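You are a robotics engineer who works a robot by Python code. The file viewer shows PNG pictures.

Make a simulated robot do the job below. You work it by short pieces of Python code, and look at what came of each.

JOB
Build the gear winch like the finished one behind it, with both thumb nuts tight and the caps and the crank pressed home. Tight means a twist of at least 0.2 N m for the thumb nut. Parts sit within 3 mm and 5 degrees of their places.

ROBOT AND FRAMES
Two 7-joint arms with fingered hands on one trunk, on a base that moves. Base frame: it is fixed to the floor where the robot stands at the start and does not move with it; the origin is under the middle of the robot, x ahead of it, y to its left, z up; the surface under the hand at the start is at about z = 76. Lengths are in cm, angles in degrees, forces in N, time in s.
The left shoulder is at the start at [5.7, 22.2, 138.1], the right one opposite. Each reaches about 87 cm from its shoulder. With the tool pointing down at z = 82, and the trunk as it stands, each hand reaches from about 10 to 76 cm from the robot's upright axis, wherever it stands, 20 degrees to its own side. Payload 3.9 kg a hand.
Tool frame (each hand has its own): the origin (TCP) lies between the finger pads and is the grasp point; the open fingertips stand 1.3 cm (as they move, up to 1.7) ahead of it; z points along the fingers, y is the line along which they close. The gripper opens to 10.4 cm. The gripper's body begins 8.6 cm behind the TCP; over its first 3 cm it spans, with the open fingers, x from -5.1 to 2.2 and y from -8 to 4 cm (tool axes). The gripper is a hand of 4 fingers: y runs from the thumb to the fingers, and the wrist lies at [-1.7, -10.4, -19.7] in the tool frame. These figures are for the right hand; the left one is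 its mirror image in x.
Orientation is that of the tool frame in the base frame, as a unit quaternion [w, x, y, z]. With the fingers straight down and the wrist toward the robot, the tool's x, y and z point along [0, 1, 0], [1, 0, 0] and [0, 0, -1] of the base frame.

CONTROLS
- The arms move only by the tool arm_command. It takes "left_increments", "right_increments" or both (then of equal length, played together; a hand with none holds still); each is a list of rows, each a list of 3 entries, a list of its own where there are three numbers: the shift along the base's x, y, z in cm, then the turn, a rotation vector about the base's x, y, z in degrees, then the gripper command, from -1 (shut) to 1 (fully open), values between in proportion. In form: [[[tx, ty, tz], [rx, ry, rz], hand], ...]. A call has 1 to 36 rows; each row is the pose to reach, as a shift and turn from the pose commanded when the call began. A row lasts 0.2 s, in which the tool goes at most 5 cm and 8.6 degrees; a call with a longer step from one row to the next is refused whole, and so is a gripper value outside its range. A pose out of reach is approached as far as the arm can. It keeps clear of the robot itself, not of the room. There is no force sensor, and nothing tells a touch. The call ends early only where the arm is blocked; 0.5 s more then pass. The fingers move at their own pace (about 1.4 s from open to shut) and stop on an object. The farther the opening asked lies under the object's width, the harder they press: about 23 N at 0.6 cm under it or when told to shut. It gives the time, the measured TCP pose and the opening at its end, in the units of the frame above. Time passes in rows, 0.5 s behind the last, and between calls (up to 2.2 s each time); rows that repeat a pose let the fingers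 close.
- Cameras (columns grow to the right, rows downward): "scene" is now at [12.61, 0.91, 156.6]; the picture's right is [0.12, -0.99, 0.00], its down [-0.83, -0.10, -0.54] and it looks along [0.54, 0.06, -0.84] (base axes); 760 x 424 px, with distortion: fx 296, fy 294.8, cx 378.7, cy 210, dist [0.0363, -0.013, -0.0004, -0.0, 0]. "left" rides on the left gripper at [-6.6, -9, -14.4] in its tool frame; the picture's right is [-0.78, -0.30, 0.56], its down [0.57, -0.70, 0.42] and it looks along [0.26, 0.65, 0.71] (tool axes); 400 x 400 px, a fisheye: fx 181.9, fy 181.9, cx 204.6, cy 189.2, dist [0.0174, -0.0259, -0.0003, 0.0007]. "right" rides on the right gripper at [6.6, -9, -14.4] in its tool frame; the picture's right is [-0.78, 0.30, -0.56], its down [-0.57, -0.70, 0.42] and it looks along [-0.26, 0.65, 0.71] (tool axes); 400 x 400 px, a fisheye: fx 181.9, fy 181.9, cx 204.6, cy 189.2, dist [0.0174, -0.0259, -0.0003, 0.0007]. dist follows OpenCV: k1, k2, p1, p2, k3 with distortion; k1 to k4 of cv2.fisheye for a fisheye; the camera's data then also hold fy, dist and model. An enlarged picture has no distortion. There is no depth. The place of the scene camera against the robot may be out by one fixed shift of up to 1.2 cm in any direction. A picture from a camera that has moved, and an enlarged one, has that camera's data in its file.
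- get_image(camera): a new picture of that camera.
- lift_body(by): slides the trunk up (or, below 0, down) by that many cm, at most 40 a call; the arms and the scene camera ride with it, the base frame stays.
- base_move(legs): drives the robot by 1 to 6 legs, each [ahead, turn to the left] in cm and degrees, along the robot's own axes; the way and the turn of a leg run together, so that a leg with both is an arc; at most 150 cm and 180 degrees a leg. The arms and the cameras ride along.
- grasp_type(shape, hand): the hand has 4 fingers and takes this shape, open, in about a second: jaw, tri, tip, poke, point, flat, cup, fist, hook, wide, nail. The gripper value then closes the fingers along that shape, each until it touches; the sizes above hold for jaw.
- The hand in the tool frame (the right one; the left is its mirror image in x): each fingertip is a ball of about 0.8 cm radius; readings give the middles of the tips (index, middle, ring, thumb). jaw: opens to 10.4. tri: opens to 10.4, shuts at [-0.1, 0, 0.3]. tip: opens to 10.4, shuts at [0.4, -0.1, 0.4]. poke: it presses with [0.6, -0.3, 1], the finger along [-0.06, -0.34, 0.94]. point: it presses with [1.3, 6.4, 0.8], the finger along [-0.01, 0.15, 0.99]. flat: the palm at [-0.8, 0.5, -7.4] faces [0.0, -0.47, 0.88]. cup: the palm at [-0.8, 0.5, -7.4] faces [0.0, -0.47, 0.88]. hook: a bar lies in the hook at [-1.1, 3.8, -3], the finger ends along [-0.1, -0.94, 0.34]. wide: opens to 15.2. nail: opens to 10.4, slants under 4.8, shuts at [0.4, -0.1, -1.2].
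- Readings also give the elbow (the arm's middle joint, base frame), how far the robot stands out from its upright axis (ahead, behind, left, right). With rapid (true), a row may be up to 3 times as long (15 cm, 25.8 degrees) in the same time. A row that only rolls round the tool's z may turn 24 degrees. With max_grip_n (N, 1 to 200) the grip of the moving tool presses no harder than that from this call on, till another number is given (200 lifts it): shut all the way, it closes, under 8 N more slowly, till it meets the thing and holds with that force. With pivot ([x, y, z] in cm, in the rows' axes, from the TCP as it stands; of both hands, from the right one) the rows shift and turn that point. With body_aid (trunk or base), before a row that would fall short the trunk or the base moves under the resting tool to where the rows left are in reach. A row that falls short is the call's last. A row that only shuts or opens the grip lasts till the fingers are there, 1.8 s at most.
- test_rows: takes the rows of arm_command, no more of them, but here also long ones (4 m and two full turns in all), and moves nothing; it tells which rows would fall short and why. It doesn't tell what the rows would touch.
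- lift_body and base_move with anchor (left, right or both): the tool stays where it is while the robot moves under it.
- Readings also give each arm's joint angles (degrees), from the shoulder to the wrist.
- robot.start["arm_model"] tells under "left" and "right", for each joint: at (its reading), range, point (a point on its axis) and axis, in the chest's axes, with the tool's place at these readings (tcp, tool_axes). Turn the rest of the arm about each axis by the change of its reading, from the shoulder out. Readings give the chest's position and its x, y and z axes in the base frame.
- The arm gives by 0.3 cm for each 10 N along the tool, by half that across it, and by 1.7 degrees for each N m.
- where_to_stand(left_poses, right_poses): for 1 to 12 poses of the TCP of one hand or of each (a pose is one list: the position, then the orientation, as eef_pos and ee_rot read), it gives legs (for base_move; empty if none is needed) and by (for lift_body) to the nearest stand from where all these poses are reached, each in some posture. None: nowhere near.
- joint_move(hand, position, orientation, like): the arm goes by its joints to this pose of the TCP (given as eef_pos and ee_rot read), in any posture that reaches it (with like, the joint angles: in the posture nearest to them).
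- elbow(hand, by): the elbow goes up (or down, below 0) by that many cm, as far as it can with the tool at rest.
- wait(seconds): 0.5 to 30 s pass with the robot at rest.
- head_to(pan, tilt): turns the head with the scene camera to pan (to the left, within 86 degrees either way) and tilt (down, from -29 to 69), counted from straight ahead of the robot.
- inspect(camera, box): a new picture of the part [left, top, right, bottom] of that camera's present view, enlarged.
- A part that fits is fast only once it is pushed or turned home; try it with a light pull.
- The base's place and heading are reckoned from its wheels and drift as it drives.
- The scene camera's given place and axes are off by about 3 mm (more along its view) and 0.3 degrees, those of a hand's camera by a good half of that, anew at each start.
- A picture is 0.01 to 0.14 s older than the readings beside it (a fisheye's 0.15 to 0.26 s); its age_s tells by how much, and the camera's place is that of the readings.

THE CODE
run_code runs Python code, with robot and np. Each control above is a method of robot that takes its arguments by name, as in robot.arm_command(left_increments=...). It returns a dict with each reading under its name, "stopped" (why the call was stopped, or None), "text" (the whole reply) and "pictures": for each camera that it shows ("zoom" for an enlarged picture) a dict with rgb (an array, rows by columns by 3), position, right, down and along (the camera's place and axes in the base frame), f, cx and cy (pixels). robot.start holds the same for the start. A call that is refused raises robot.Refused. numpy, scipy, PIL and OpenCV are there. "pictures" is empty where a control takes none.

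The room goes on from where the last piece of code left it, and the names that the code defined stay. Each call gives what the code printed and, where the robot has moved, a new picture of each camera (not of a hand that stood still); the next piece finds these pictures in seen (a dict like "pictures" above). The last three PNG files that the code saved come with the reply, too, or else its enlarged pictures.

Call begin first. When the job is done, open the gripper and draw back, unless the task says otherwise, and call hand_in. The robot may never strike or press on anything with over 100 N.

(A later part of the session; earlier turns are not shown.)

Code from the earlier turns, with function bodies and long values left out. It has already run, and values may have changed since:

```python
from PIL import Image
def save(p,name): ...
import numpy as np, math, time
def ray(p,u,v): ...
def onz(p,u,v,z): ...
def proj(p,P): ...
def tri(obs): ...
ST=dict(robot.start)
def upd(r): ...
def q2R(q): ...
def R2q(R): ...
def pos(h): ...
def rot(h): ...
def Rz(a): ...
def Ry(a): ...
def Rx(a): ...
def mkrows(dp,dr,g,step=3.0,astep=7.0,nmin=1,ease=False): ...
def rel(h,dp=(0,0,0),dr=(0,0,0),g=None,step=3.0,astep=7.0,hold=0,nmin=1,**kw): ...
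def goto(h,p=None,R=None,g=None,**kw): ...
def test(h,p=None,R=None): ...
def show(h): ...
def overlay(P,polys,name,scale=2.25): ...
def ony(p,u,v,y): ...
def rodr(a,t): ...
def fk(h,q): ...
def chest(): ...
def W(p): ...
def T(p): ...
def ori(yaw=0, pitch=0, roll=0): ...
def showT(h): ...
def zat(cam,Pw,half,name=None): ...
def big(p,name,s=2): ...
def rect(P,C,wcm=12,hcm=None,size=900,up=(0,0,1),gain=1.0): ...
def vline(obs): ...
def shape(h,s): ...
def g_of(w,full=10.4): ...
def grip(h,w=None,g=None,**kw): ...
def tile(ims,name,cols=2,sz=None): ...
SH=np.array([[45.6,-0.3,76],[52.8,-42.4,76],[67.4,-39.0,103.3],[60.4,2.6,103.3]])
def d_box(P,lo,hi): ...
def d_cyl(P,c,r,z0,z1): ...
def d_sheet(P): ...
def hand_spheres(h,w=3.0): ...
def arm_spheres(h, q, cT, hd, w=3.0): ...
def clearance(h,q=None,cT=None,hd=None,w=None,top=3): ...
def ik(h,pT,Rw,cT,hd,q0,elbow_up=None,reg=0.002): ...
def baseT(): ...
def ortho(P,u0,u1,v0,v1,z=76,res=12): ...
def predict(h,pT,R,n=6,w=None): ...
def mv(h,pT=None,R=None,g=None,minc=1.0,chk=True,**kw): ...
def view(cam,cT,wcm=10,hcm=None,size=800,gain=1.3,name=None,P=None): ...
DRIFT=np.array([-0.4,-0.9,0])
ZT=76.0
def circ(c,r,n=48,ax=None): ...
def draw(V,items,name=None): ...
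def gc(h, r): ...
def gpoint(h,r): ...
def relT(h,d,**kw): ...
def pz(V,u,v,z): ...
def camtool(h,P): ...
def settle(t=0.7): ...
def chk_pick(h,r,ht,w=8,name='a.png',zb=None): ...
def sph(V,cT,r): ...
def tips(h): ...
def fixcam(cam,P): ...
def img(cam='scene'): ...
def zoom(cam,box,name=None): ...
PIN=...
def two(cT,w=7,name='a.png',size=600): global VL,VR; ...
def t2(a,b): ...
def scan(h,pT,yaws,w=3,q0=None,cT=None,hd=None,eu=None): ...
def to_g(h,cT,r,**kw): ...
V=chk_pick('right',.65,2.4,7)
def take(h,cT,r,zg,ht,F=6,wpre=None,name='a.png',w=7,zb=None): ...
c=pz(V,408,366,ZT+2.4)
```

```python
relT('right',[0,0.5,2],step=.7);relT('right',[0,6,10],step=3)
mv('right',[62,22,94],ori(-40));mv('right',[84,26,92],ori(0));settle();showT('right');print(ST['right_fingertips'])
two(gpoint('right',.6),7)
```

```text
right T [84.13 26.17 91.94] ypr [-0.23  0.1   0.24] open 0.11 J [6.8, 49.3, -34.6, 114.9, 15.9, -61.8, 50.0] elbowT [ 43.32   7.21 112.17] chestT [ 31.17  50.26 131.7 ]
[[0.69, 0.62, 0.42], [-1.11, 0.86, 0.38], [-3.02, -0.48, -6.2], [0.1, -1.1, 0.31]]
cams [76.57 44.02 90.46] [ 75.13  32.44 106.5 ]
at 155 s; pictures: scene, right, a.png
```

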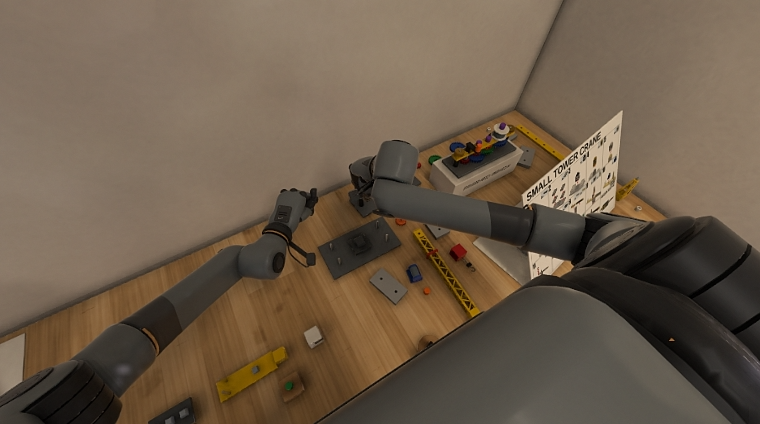

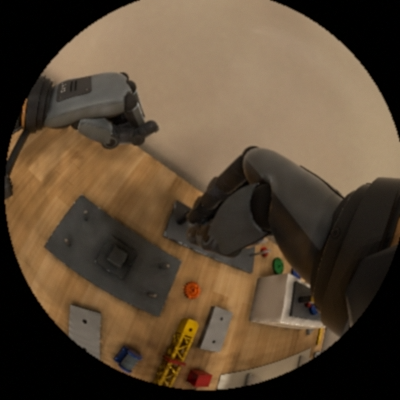

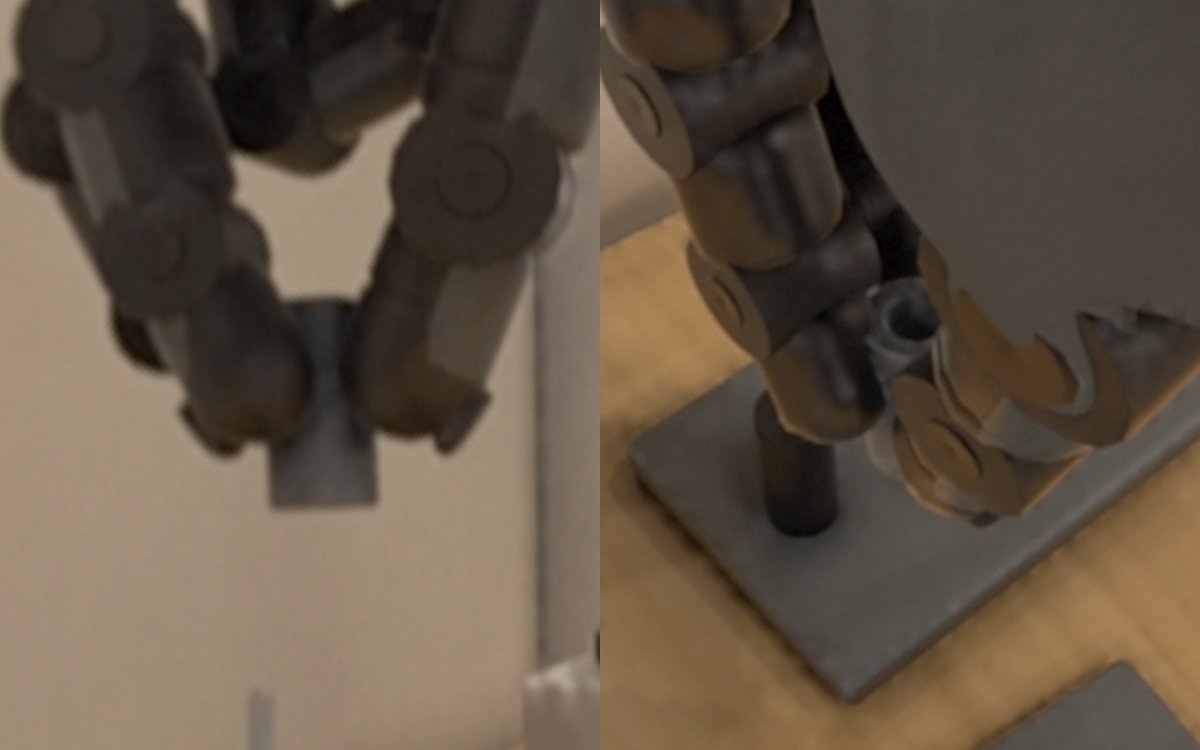

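```python
def hover(i,r,below,gap=.6,yaw=0,w=7,dz=0,zoff=.5):
    tgt=PIN[i]+[0,0,gap+below]
    p=tgt+[-.15,.15,.35]
    mv('right',[p[0],p[1],max(p[2]+2.5,T(pos('right'))[2]-3)],ori(yaw));settle()
    to_g('right',tgt,r,step=1);settle();showT('right');print(clearance('right'))
    two(PIN[i]+[0,0,zoff],w)
hover(4,.6,1.55,yaw=-5,w=9,zoff=-2)
```

```text
right T [92.64  8.58 87.74] ypr [-4.61  0.25  0.07] open 0.2 J [17.0, 52.4, -30.8, 82.7, 36.9, -43.1, 30.8] elbowT [ 47.89   6.49 114.65] chestT [ 31.18  50.16 131.8 ]
[(4.2, 'sheet', 'fore'), (7.3, 'back', 'hand5'), (8.0, 'ped', 'hand1')]
cams [76.58 44.02 90.46] [ 84.28  15.65 102.11]
at 160 s; pictures: scene, right, a.png
```

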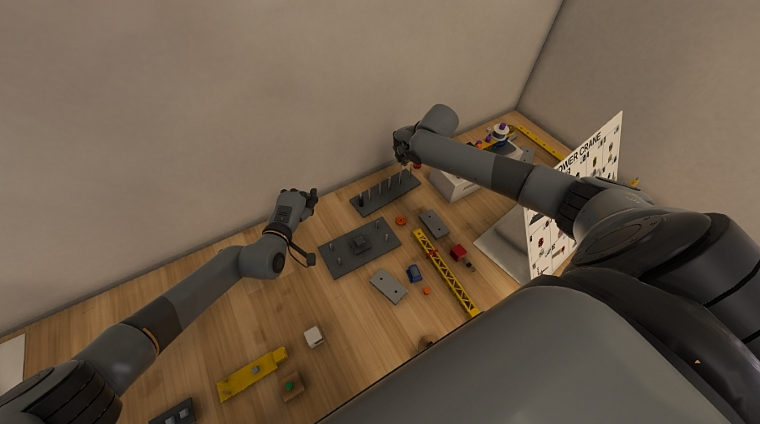

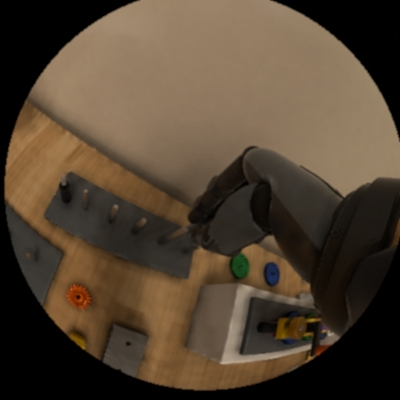

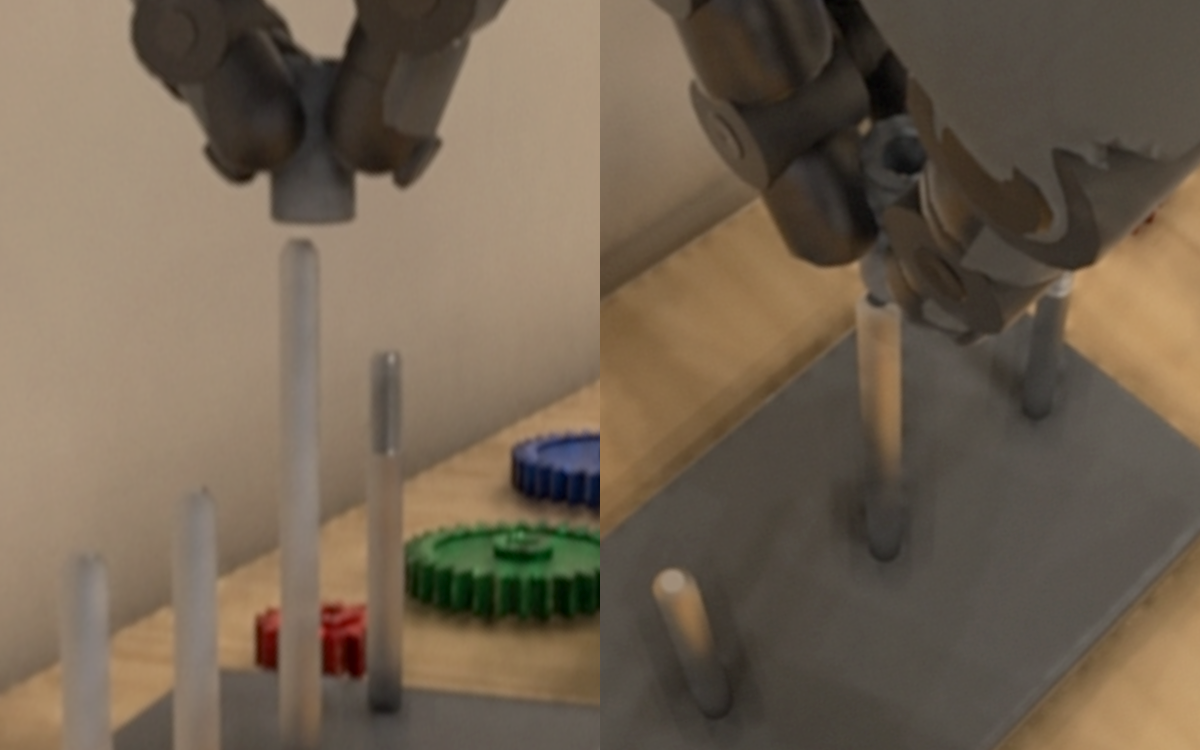

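```python
def fix(part,pin,gain=.85,dz=0,cT=None,w=7):
    d=np.array(pin)-np.array(part);d[2]=0;print('offset',d);d=d*gain;d[2]=dz
    p0=T(pos('right'));relT('right',d,nmin=2,step=.25);settle();print('moved',T(pos('right'))-p0)
    if cT is not None: two(cT,w)
top,e1=t2((316,62),(903,155));bot,e3=t2((313.5,218),(902,263));pin,e2=t2((300,241),(877,296));print(top,e1,bot,e3,pin,e2)
fix((top+bot)/2,pin,cT=PIN[4]+[0,0,.3],w=6)
```

```text
[92.83  8.26 88.11] 0.18 [92.86  8.26 85.78] 0.17 [92.84  8.75 85.48] 0.15
offset [-0.01  0.49  0.  ]
moved [ 0.21  0.41 -0.06]
cams [76.58 44.02 90.45] [ 84.31  16.07 102.16]
at 161 s; pictures: scene, right, a.png
```

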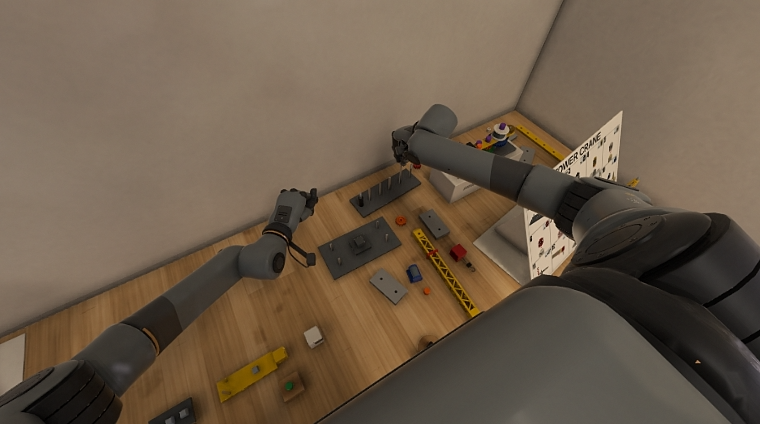

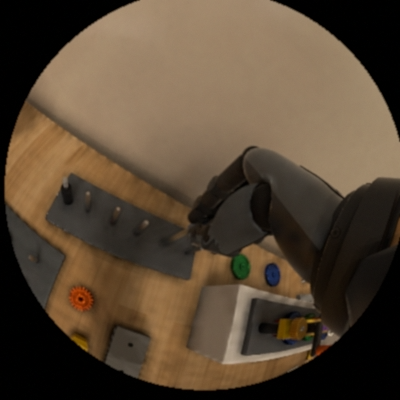

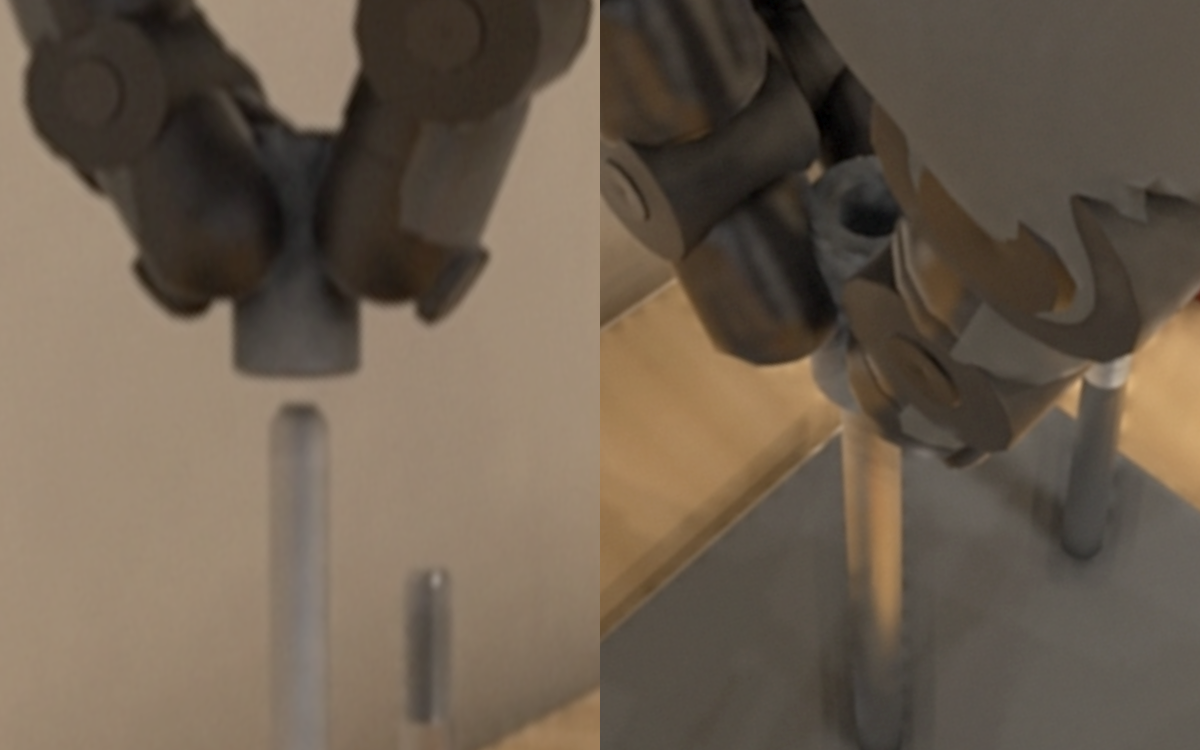

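```python
def down(dz,cT=None,w=6,step=.2,dxy=(0,0)):
    p0=T(pos('right'));relT('right',[dxy[0],dxy[1],-dz],step=step);settle();print('moved',T(pos('right'))-p0,ST['right_opening'])
    if cT is not None: two(cT,w,size=450)
down(1.2,PIN[4])
```

```text
moved [-0.17  0.04 -1.16] 0.2
cams [76.57 44.03 90.46] [ 84.36  16.11 100.93]
at 163 s; pictures: scene, right, a.png
```

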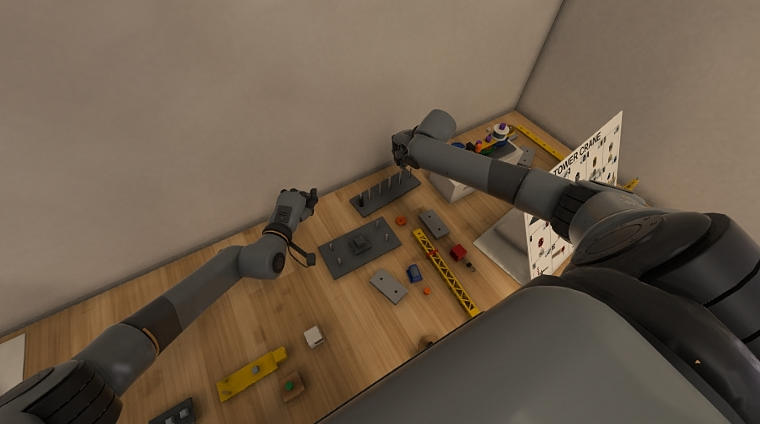

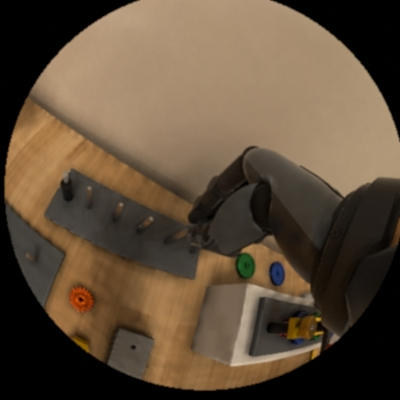

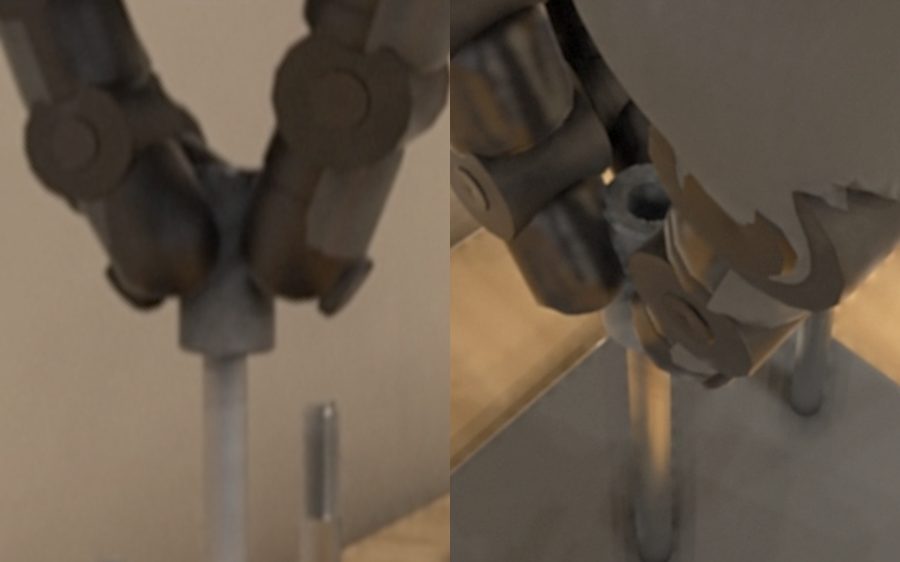

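```python
def finish(i,ztcp,wopen,zup=None,name='a.png'):
    p=T(pos('right'));dz=p[2]-ztcp
    c,e,q=predict('right',[p[0],p[1],ztcp],rot('right'));print('pred',c)
    if c[0][0]<1.2: raise RuntimeError('tight')
    relT('right',[0,0,-dz],step=.5);print(T(pos('right')),clearance('right'))
    grip('right',wopen);settle();A=view('left',[PIN[i][0],PIN[i][1],80.5],10,10,550)
    relT('right',[0,0,(zup or 90)-ztcp],step=1.5);settle();B=view('left',[PIN[i][0],PIN[i][1],80.5],10,10,550);tile([A,B],name)
finish(4,81.3,2.4)
```

```text
pred ((3.3, 'sheet', 'fore'), 0.0)
[92.67  8.99 81.45] [(3.4, 'sheet', 'fore'), (5.8, 'ped', 'hand11'), (7.3, 'back', 'hand5')]
at 170 s; pictures: scene, right, a.png
```

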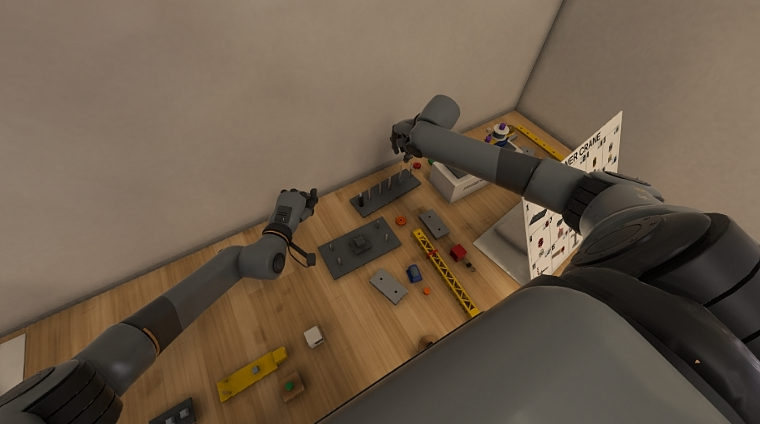

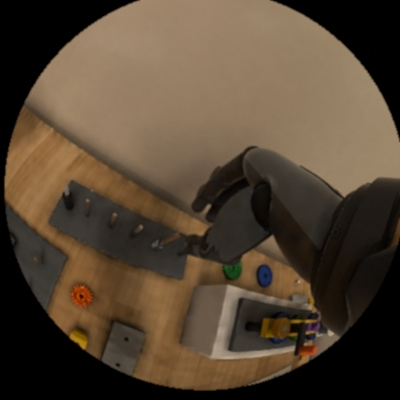

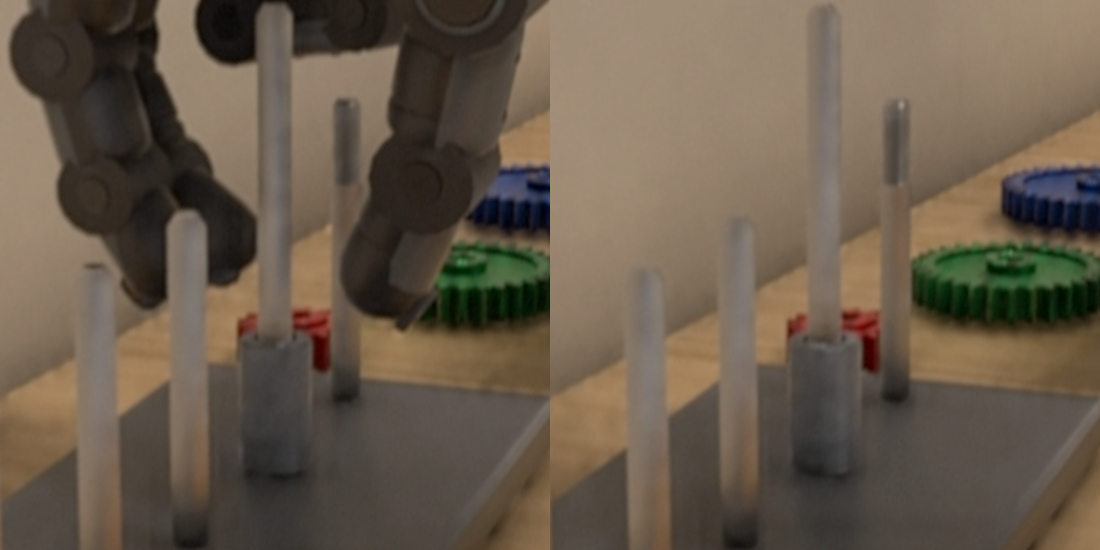

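```python
scan('right',[45.4,7.8,77.2],range(-100,-39,20),4.3,q0=[-45,50,-30,120,-7,-70,130])
def near(c,yaw,w,zh=84):
    mv('right',[82,24,94],ori(-10),g=g_of(w));mv('right',[62,22,93],ori(-45));mv('right',[c[0],max(c[1]+3,12),90],ori(yaw));mv('right',[c[0],c[1],zh],ori(yaw));settle();showT('right');print(clearance('right'))
near([45.4,7.8],-65,4.3,81)
V=chk_pick('right',1.35,1.1,10)
```

```text
-100 0.0 [-47.  46. -26. 116. -14. -80. 141.] [(3.3, 'sheet', 'hand5'), (5.4, 'stand', 'hand3')]
-80 0.0 [-51.  53. -29. 115. -23. -67. 137.] [(3.3, 'sheet', 'hand5'), (4.3, 'stand', 'hand3')]
-60 0.0 [-54.  61. -31. 113. -34. -54. 135.] [(3.2, 'sheet', 'hand6'), (3.9, 'stand', 'hand3')]
-40 0.0 [-55.  68. -31. 109. -49. -42. 139.] [(3.5, 'sheet', 'hand10'), (4.0, 'stand', 'hand4')]
right T [45.6   8.07 80.93] ypr [-65.14  -0.07  -0.22] open 4.34 J [-50.7, 76.1, -38.1, 122.5, -26.1, -63.9, 147.2] elbowT [ 24.43   2.09 127.69] chestT [ 31.14  50.18 131.89]
[(3.7, 'sheet', 'hand5'), (5.7, 'stand', 'hand0'), (29.8, 'ped', 'hand5')]
gpoint [45.5   7.91 80.58] px [399.5  385.78]
at 178 s; pictures: scene, right, a.png
```

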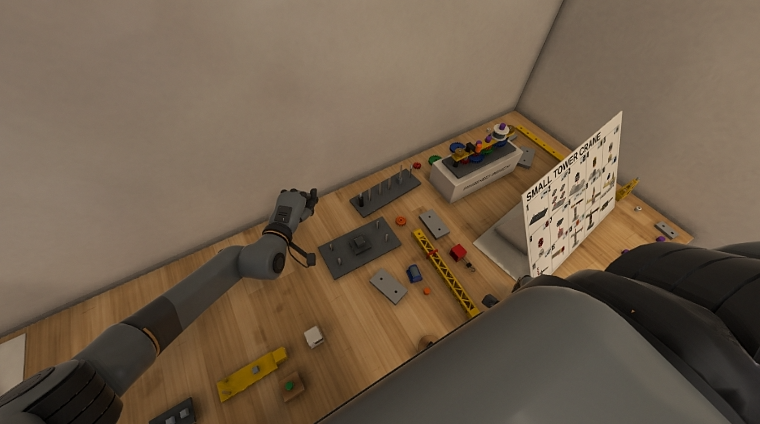

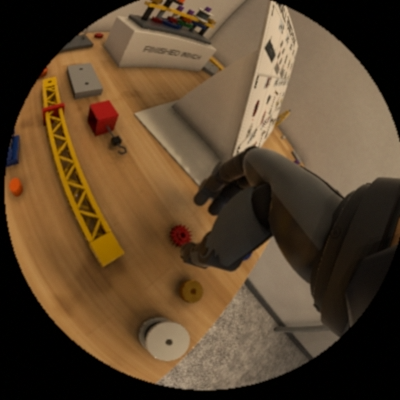

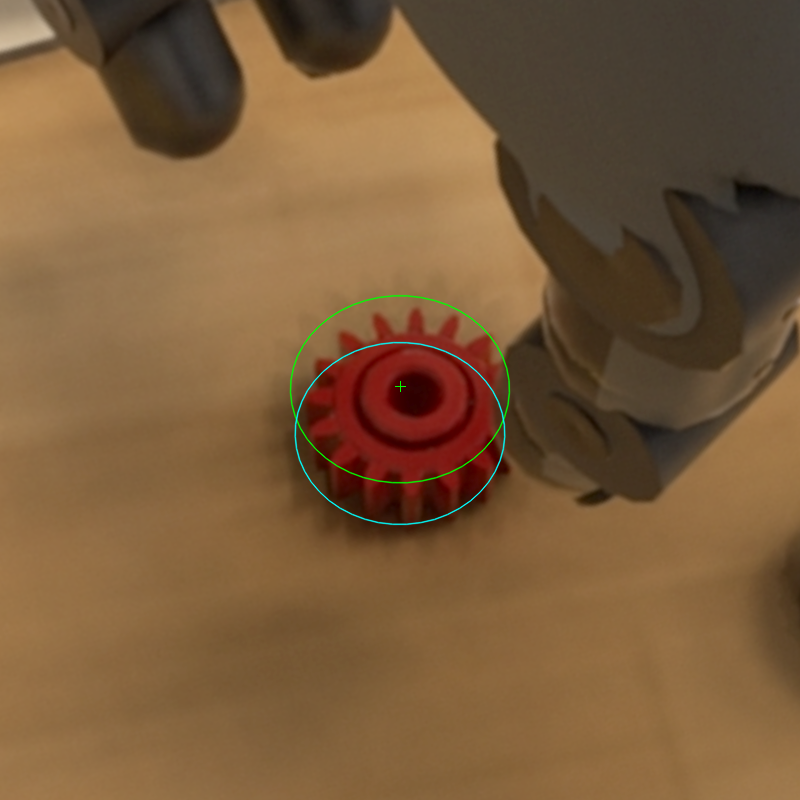

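```python
c=pz(V,415,394,ZT+1.2);print(c)
take('right',c,1.35,ZT+.9,1.1,8,3.3,w=9);print(clearance('right'))
```

```text
[45.35  8.12 77.2 ]
residual [ 0.18  0.18 -0.12]
residual [0.12 0.19 0.01]
gpoint [45.24  7.94 76.89] px [399.5  381.55]
open 1.68 [[0.8, 1.61, 0.37], [-1.11, 1.52, 0.32], [-3.06, -0.72, -6.12], [0.05, -1.61, 0.3]]
gpoint [45.24  7.95 76.9 ] px [399.5  381.57]
[(4.2, 'sheet', 'hand6'), (5.4, 'stand', 'hand3'), (30.3, 'ped', 'hand5')]
at 185 s; pictures: scene, right, a.png
```

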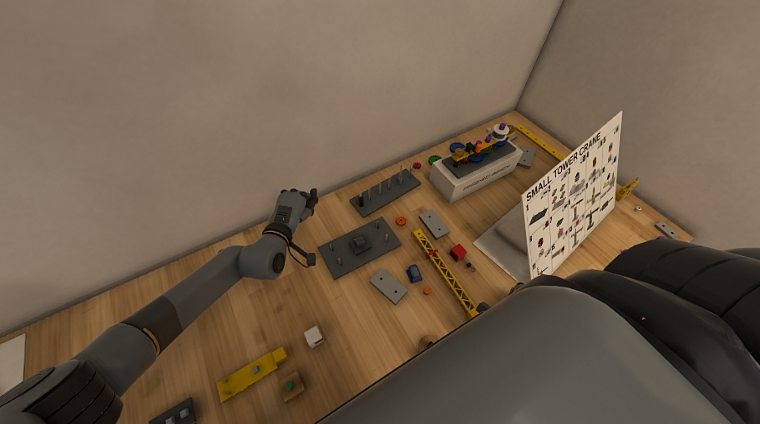

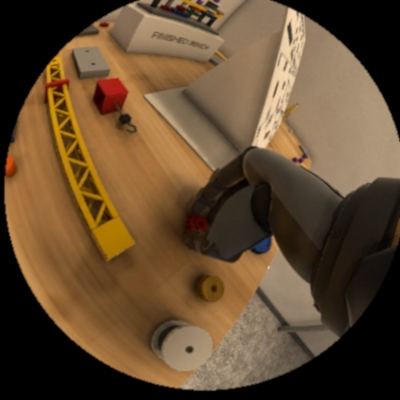

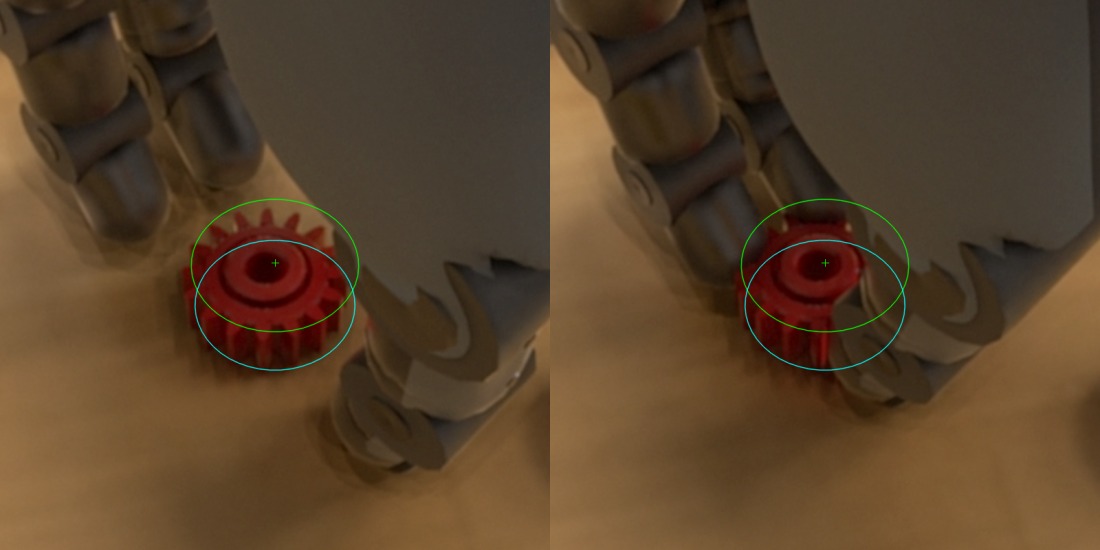

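```python
def back():
    p=T(pos('right'));relT('right',[0,0,2],step=.7);mv('right',[p[0],max(p[1]+3,12),90]);mv('right',[62,22,93],ori(-45));mv('right',[84,24,92],ori(-5))
back();hover(1,1.35,.9,yaw=0,w=8,zoff=-1);print(ST['right_fingertips'])
```

```text
right T [91.55 20.37 84.13] ypr [-0.31 -0.28 -0.38] open 1.64 J [17.3, 43.9, -38.4, 86.8, 22.1, -46.1, 41.5] elbowT [ 48.37   9.65 111.42] chestT [ 31.07  50.34 131.66]
[(7.2, 'sheet', 'elbow'), (8.4, 'back', 'hand5'), (16.9, 'ped', 'hand10')]
cams [76.58 44.02 90.46] [82.79 26.83 98.77]
[[0.77, 1.56, 0.24], [-1.1, 1.44, 0.28], [-3.0, -0.39, -6.36], [0.05, -1.61, 0.3]]
at 195 s; pictures: scene, right, a.png
```

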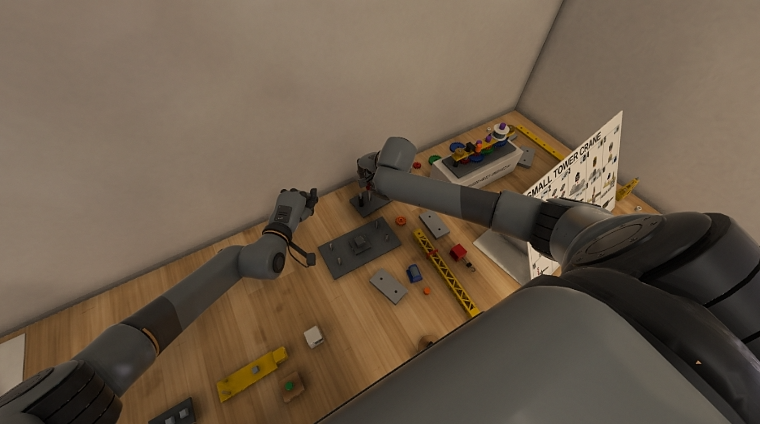

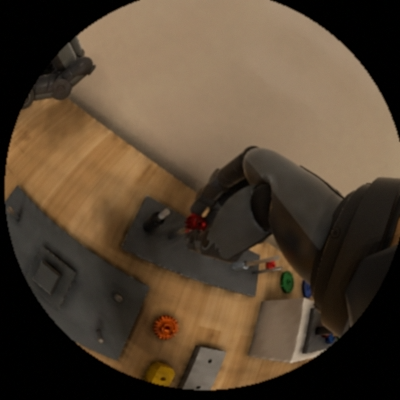

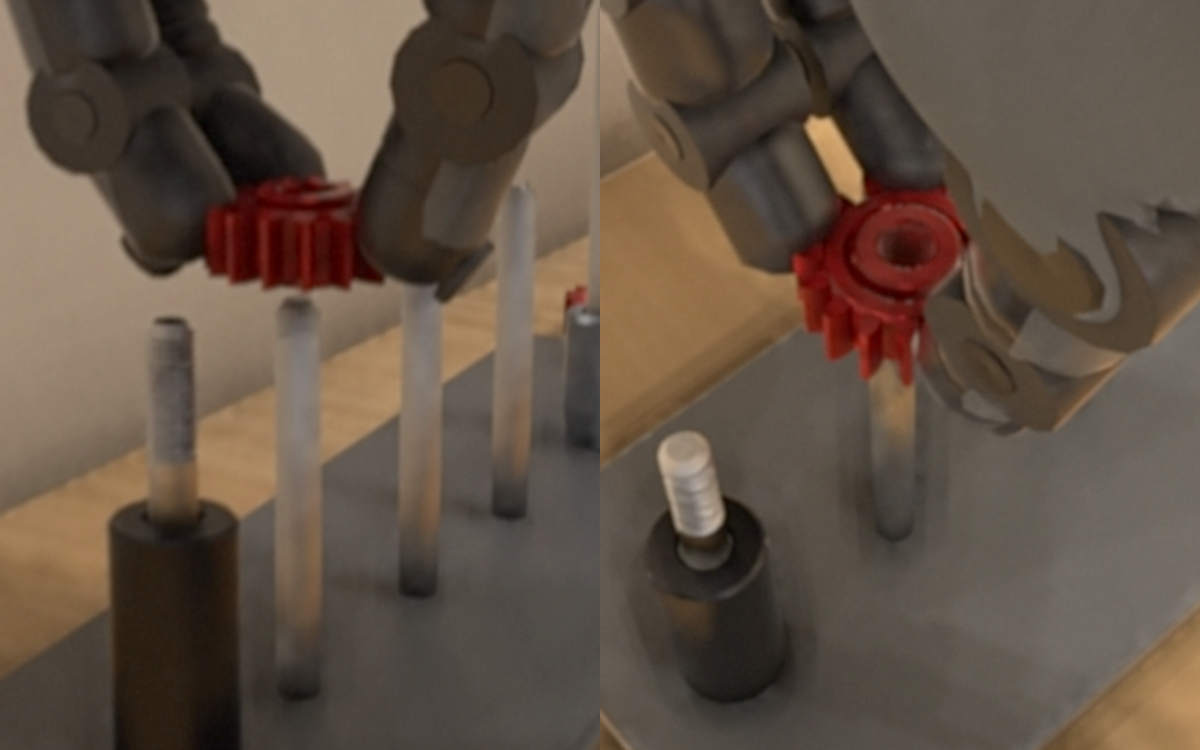

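```python
top,e1=t2((307,191),(903,243));pin,e2=t2((299,691),(894,523));print(top,e1,pin,e2)
fix(top,pin,cT=PIN[1]+[0,0,-1],w=8)
```

```text
[91.9  20.06 83.92] 0.09 [91.9  20.24 76.77] 0.07
offset [-0.    0.18  0.  ]
moved [-0.05  0.18  0.11]
cams [76.58 44.03 90.45] [82.76 27.24 98.64]
at 197 s; pictures: scene, a.png
```

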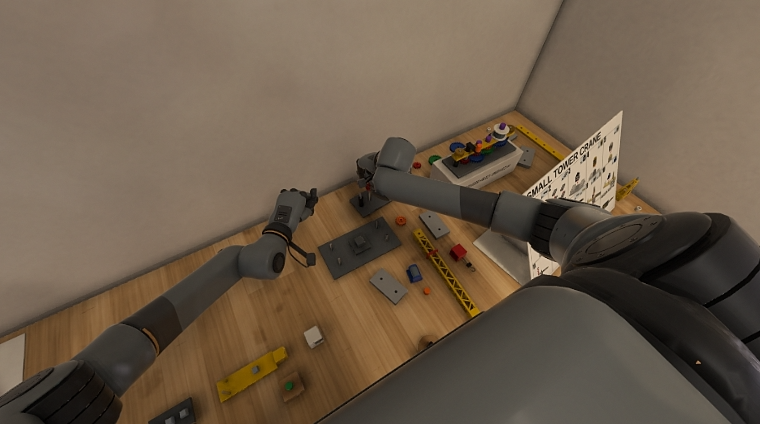

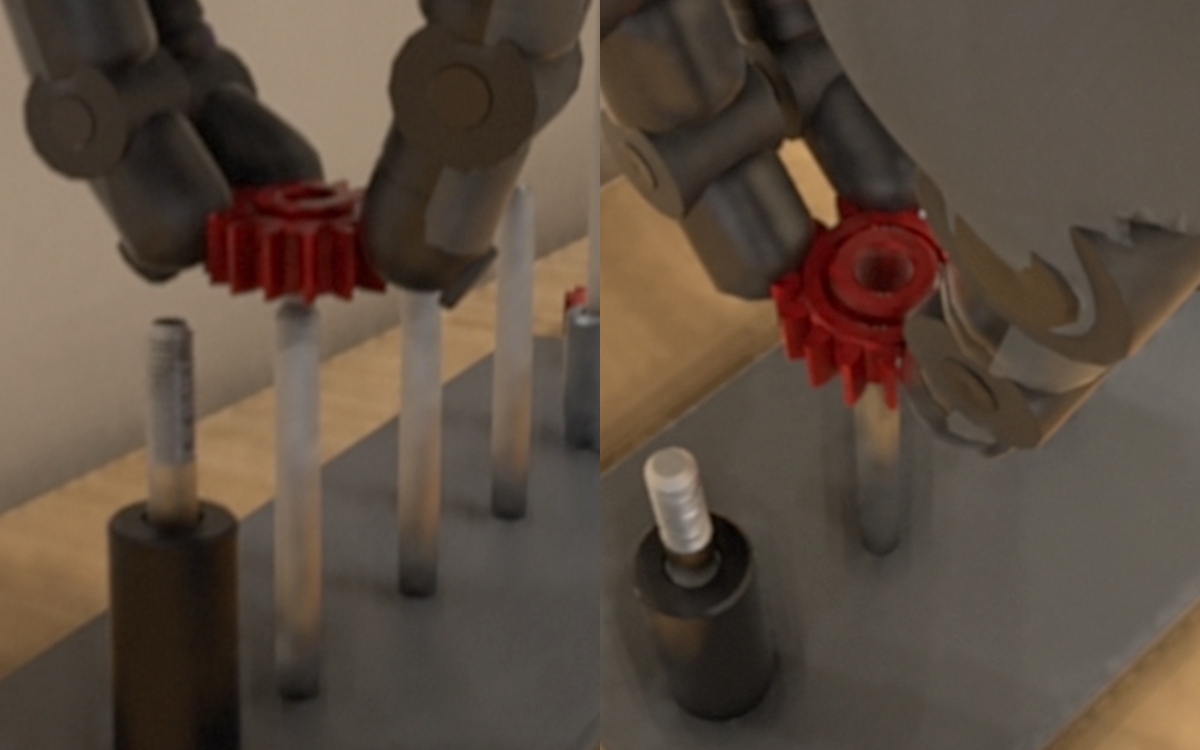

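```python
top,e1=t2((307,196),(883,268));pin,e2=t2((299,691),(879,536));print(top,e1,pin,e2)
d=pin-top;print(d)
relT('right',[d[0]*.8,d[1]*.8,0],nmin=2);down(1.0,PIN[1]+[0,0,-.5],7)
```

```text
[91.65 20.51 83.98] 0.12 [91.78 20.55 76.95] 0.14
[ 0.13  0.04 -7.03]
moved [-0.06  0.05 -0.97] 1.55
cams [76.54 44.04 90.47] [82.81 27.1  97.81]
at 200 s; pictures: scene, right, a.png
```

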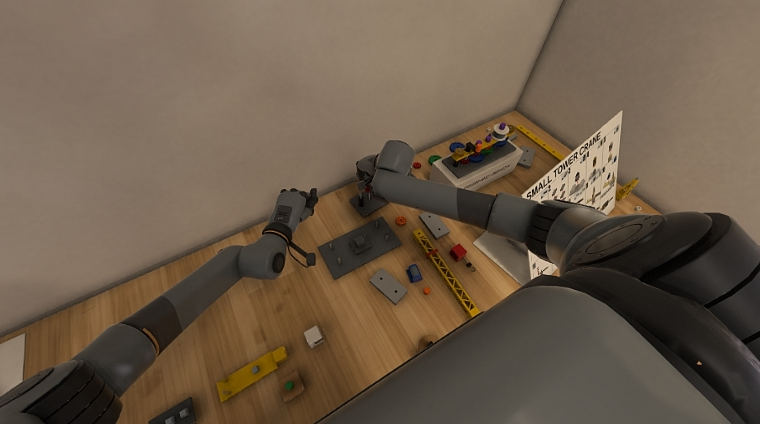

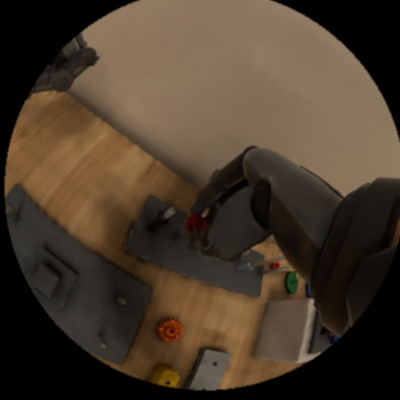

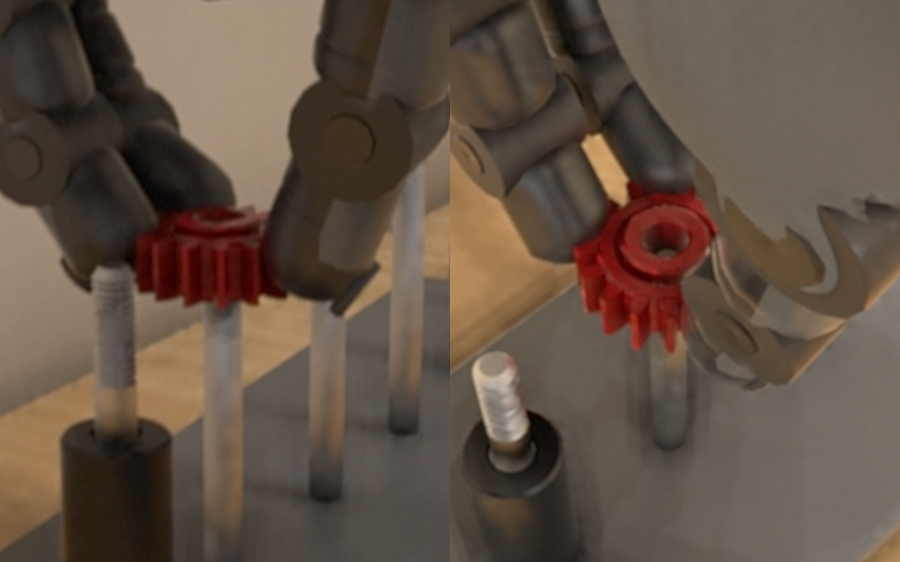

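```python
finish(1,80.3,3.6)
scan('right',[38.9,.5,77.2],range(-120,-39,20),7,q0=[-45,50,-30,120,-7,-70,130])
```

```text
pred ((7.4, 'sheet', 'elbow'), 0.0)
[91.82 20.61 80.32] [(7.8, 'sheet', 'elbow'), (8.3, 'back', 'hand5'), (16.7, 'ped', 'hand10')]
-120 0.0 [-55.  44. -13. 113.  -2. -77. 146.] [(3.8, 'sheet', 'hand18'), (9.5, 'stand', 'hand12')]
-100 0.0 [-59.  50. -17. 112. -13. -64. 142.] [(5.5, 'sheet', 'hand0'), (11.3, 'stand', 'hand12')]
-80 0.0 [-63.  56. -20. 109. -26. -51. 142.] [(4.0, 'sheet', 'hand0'), (9.8, 'stand', 'hand3')]
-60 0.0 [-64.  66. -24. 104. -44. -41. 152.] [(2.6, 'sheet', 'hand0'), (8.3, 'stand', 'hand3')]
-40 0.0 [-58.  80. -35.  98. -66. -38. 170.] [(1.5, 'sheet', 'hand0'), (7.1, 'stand', 'hand3')]
at 206 s; pictures: scene, right, a.png
```

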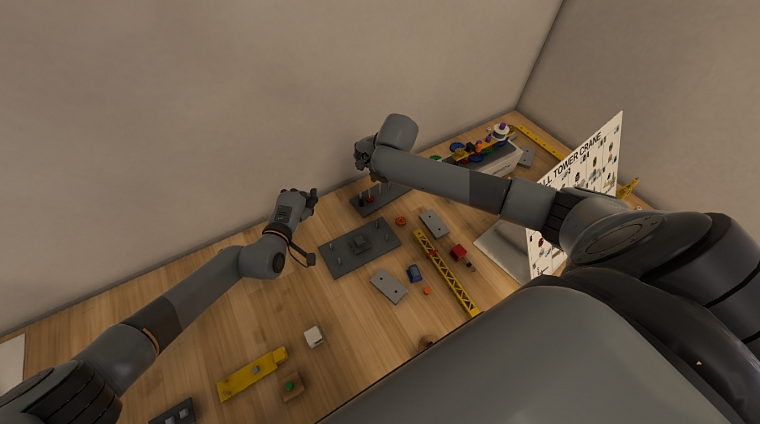

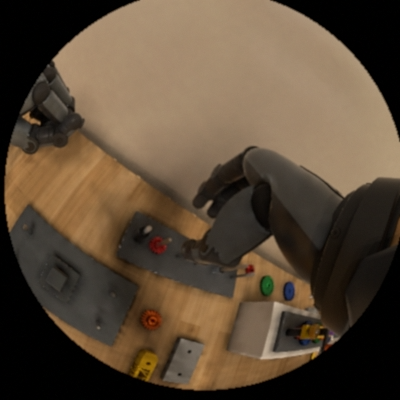

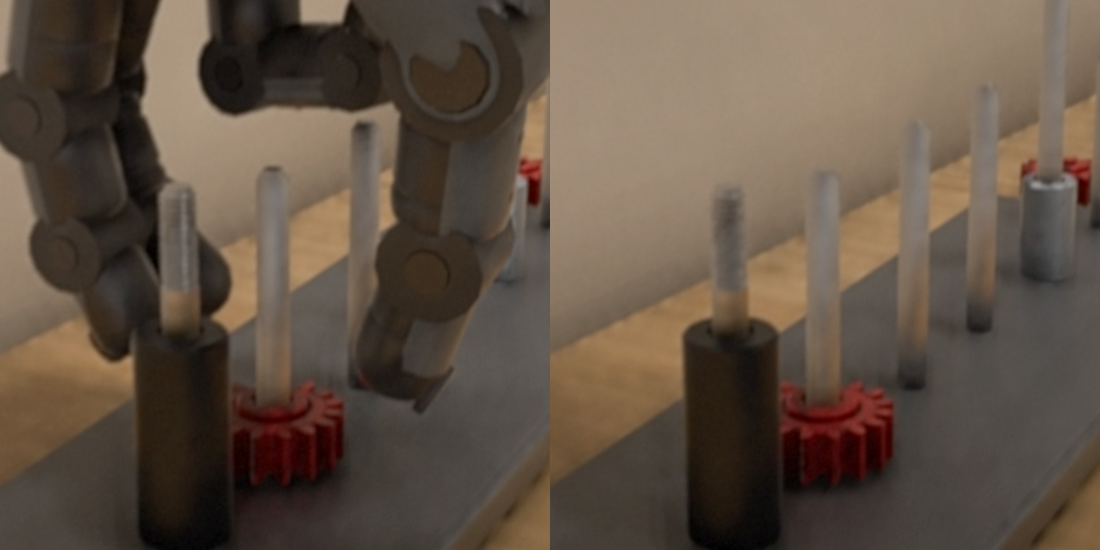

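```python
near([38.9,.7],-103,7,82.5)
V=chk_pick('right',2.85,1.1,14)
```

```text
Traceback (most recent call last):
  File "code59", line 2, in <module>
    near([38.9,.7],-103,7,82.5)
    ~~~~^^^^^^^^^^^^^^^^^^^^^^^
  File "code53", line 4, in near
    mv('right',[82,24,94],ori(-10),g=g_of(w));mv('right',[62,22,93],ori(-45));mv('right',[c[0],max(c[1]+3,12),90],ori(yaw));mv('right',[c[0],c[1],zh],ori(yaw));settle();showT('right');print(clearance('right'))
                                                                              ~~^^^^^^^^^^^^^^^^^^^^^^^^^^^^^^^^^^^^^^^^^^^
  File "code27", line 16, in mv
    if not t.startswith('every'): raise RuntimeError(t)
                                  ^^^^^^^^^^^^^^^^^^^^^
RuntimeError: right hand would fall short: row 7, 8 (row 7: joint 1, 4 at its end (1 is at the shoulder); short by 1.8 cm and 4.0 degrees; another posture of the arm reaches the last pose; with body_aid the robot looks for a place from which the rows are in reach)
right fingertips at the last pose, as now bent (base frame): [[37.1, 14.0, 89.6], [34.9, 14.0, 89.6], [33.3, 19.1, 95.4], [36.5, 22.6, 89.7]]
at 209 s; pictures: scene, right
```

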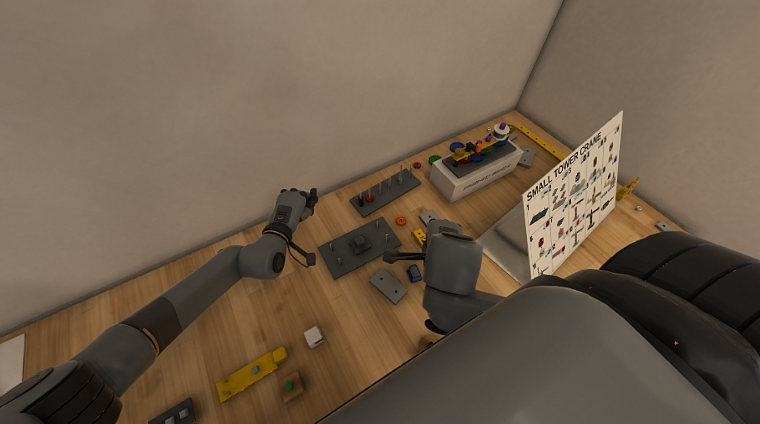

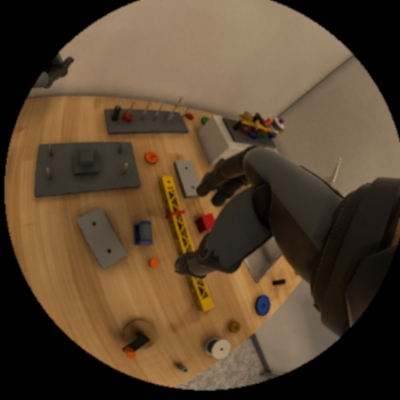

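```python
showT('right')
mv('right',[54,16,87],ori(-75));mv('right',[44,9,85],ori(-100));showT('right')
mv('right',[38.9,.7,82.5],ori(-103));settle();showT('right');print(clearance('right'))
V=chk_pick('right',2.85,1.1,14)
```

```text
right T [61.79 22.32 92.99] ypr [-45.29  -0.05   0.41] open 7.23 J [-32.7, 47.3, -33.4, 142.1, -21.5, -86.9, 91.7] elbowT [ 24.49   8.74 113.91] chestT [ 31.18  50.05 131.71]
right T [44.    9.06 84.86] ypr [-100.03    0.23    0.12] open 7.23 J [-60.2, 32.9, -15.7, 130.8, -22.1, -83.3, 125.8] elbowT [ 12.99  16.81 119.01] chestT [ 31.13  50.27 131.85]
right T [39.04  0.59 82.48] ypr [-102.89   -0.23   -0.12] open 7.23 J [-66.2, 36.0, -4.2, 122.5, -12.7, -69.0, 125.7] elbowT [ 11.72  15.58 122.41] chestT [ 31.05  50.27 131.67]
[(7.9, 'sheet', 'hand0'), (12.5, 'stand', 'hand2'), (32.1, 'ped', 'hand19')]
gpoint [38.88  0.57 82.13] px [399.5  390.29]
at 214 s; pictures: scene, right, a.png
```

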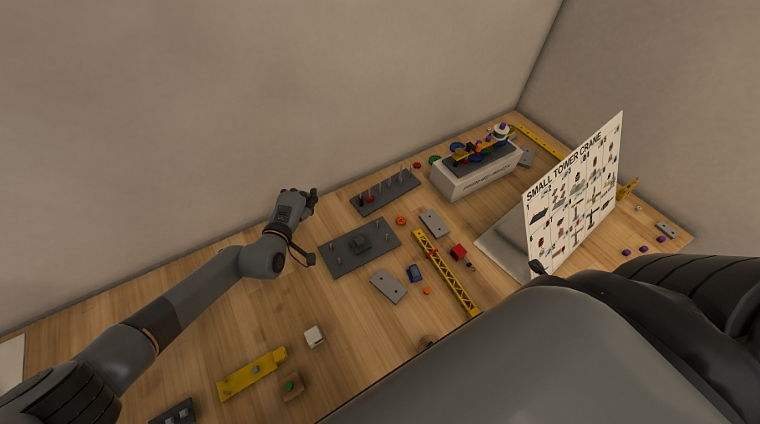

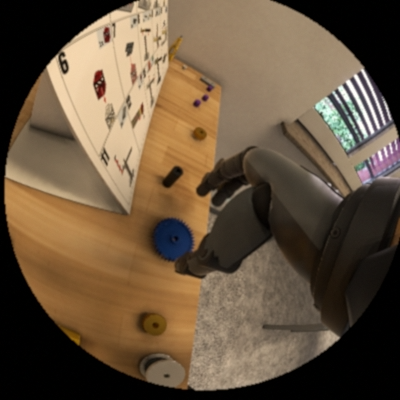

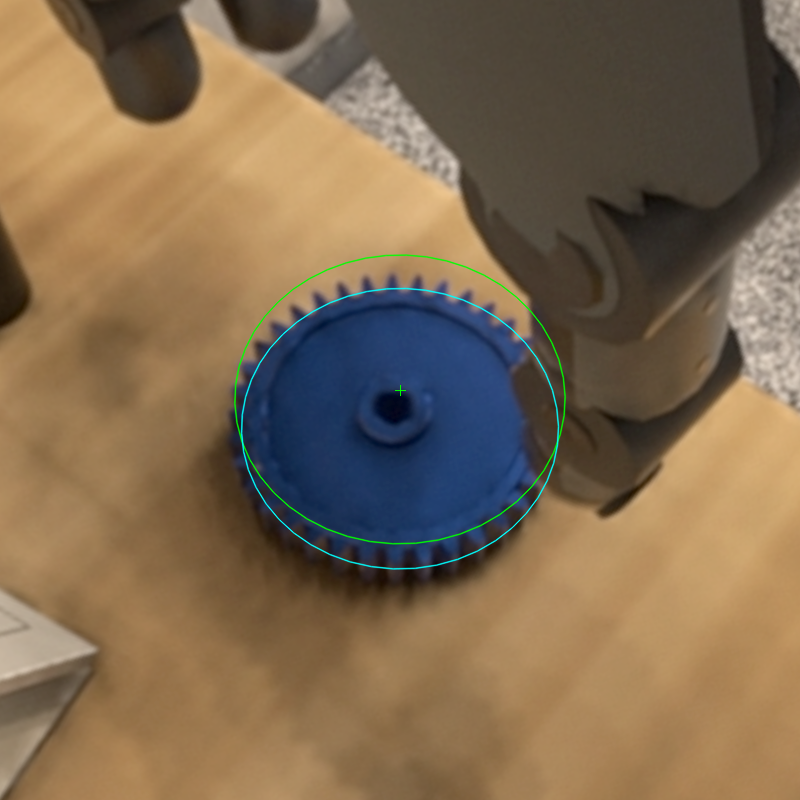

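```python
c=pz(V,394,407,ZT+1.2);print(c)
to_g('right',[c[0],c[1],79],2.85,step=1)
take('right',c,2.85,ZT+.85,1.1,10,6.2,w=12);print(clearance('right'))
```

```text
[39.23  0.74 77.2 ]
residual [ 0.08  0.04 -0.05]
gpoint [39.16  0.7  76.9 ] px [399.5  386.09]
open 4.48 [[0.95, 2.67, 0.4], [-1.08, 2.99, 0.38], [-2.99, -0.7, -5.77], [-0.04, -3.16, 0.33]]
gpoint [39.14  0.66 76.85] px [399.5  386.06]
[(5.0, 'sheet', 'hand0'), (10.8, 'stand', 'hand12'), (30.3, 'ped', 'hand19')]
at 221 s; pictures: scene, right, a.png
```

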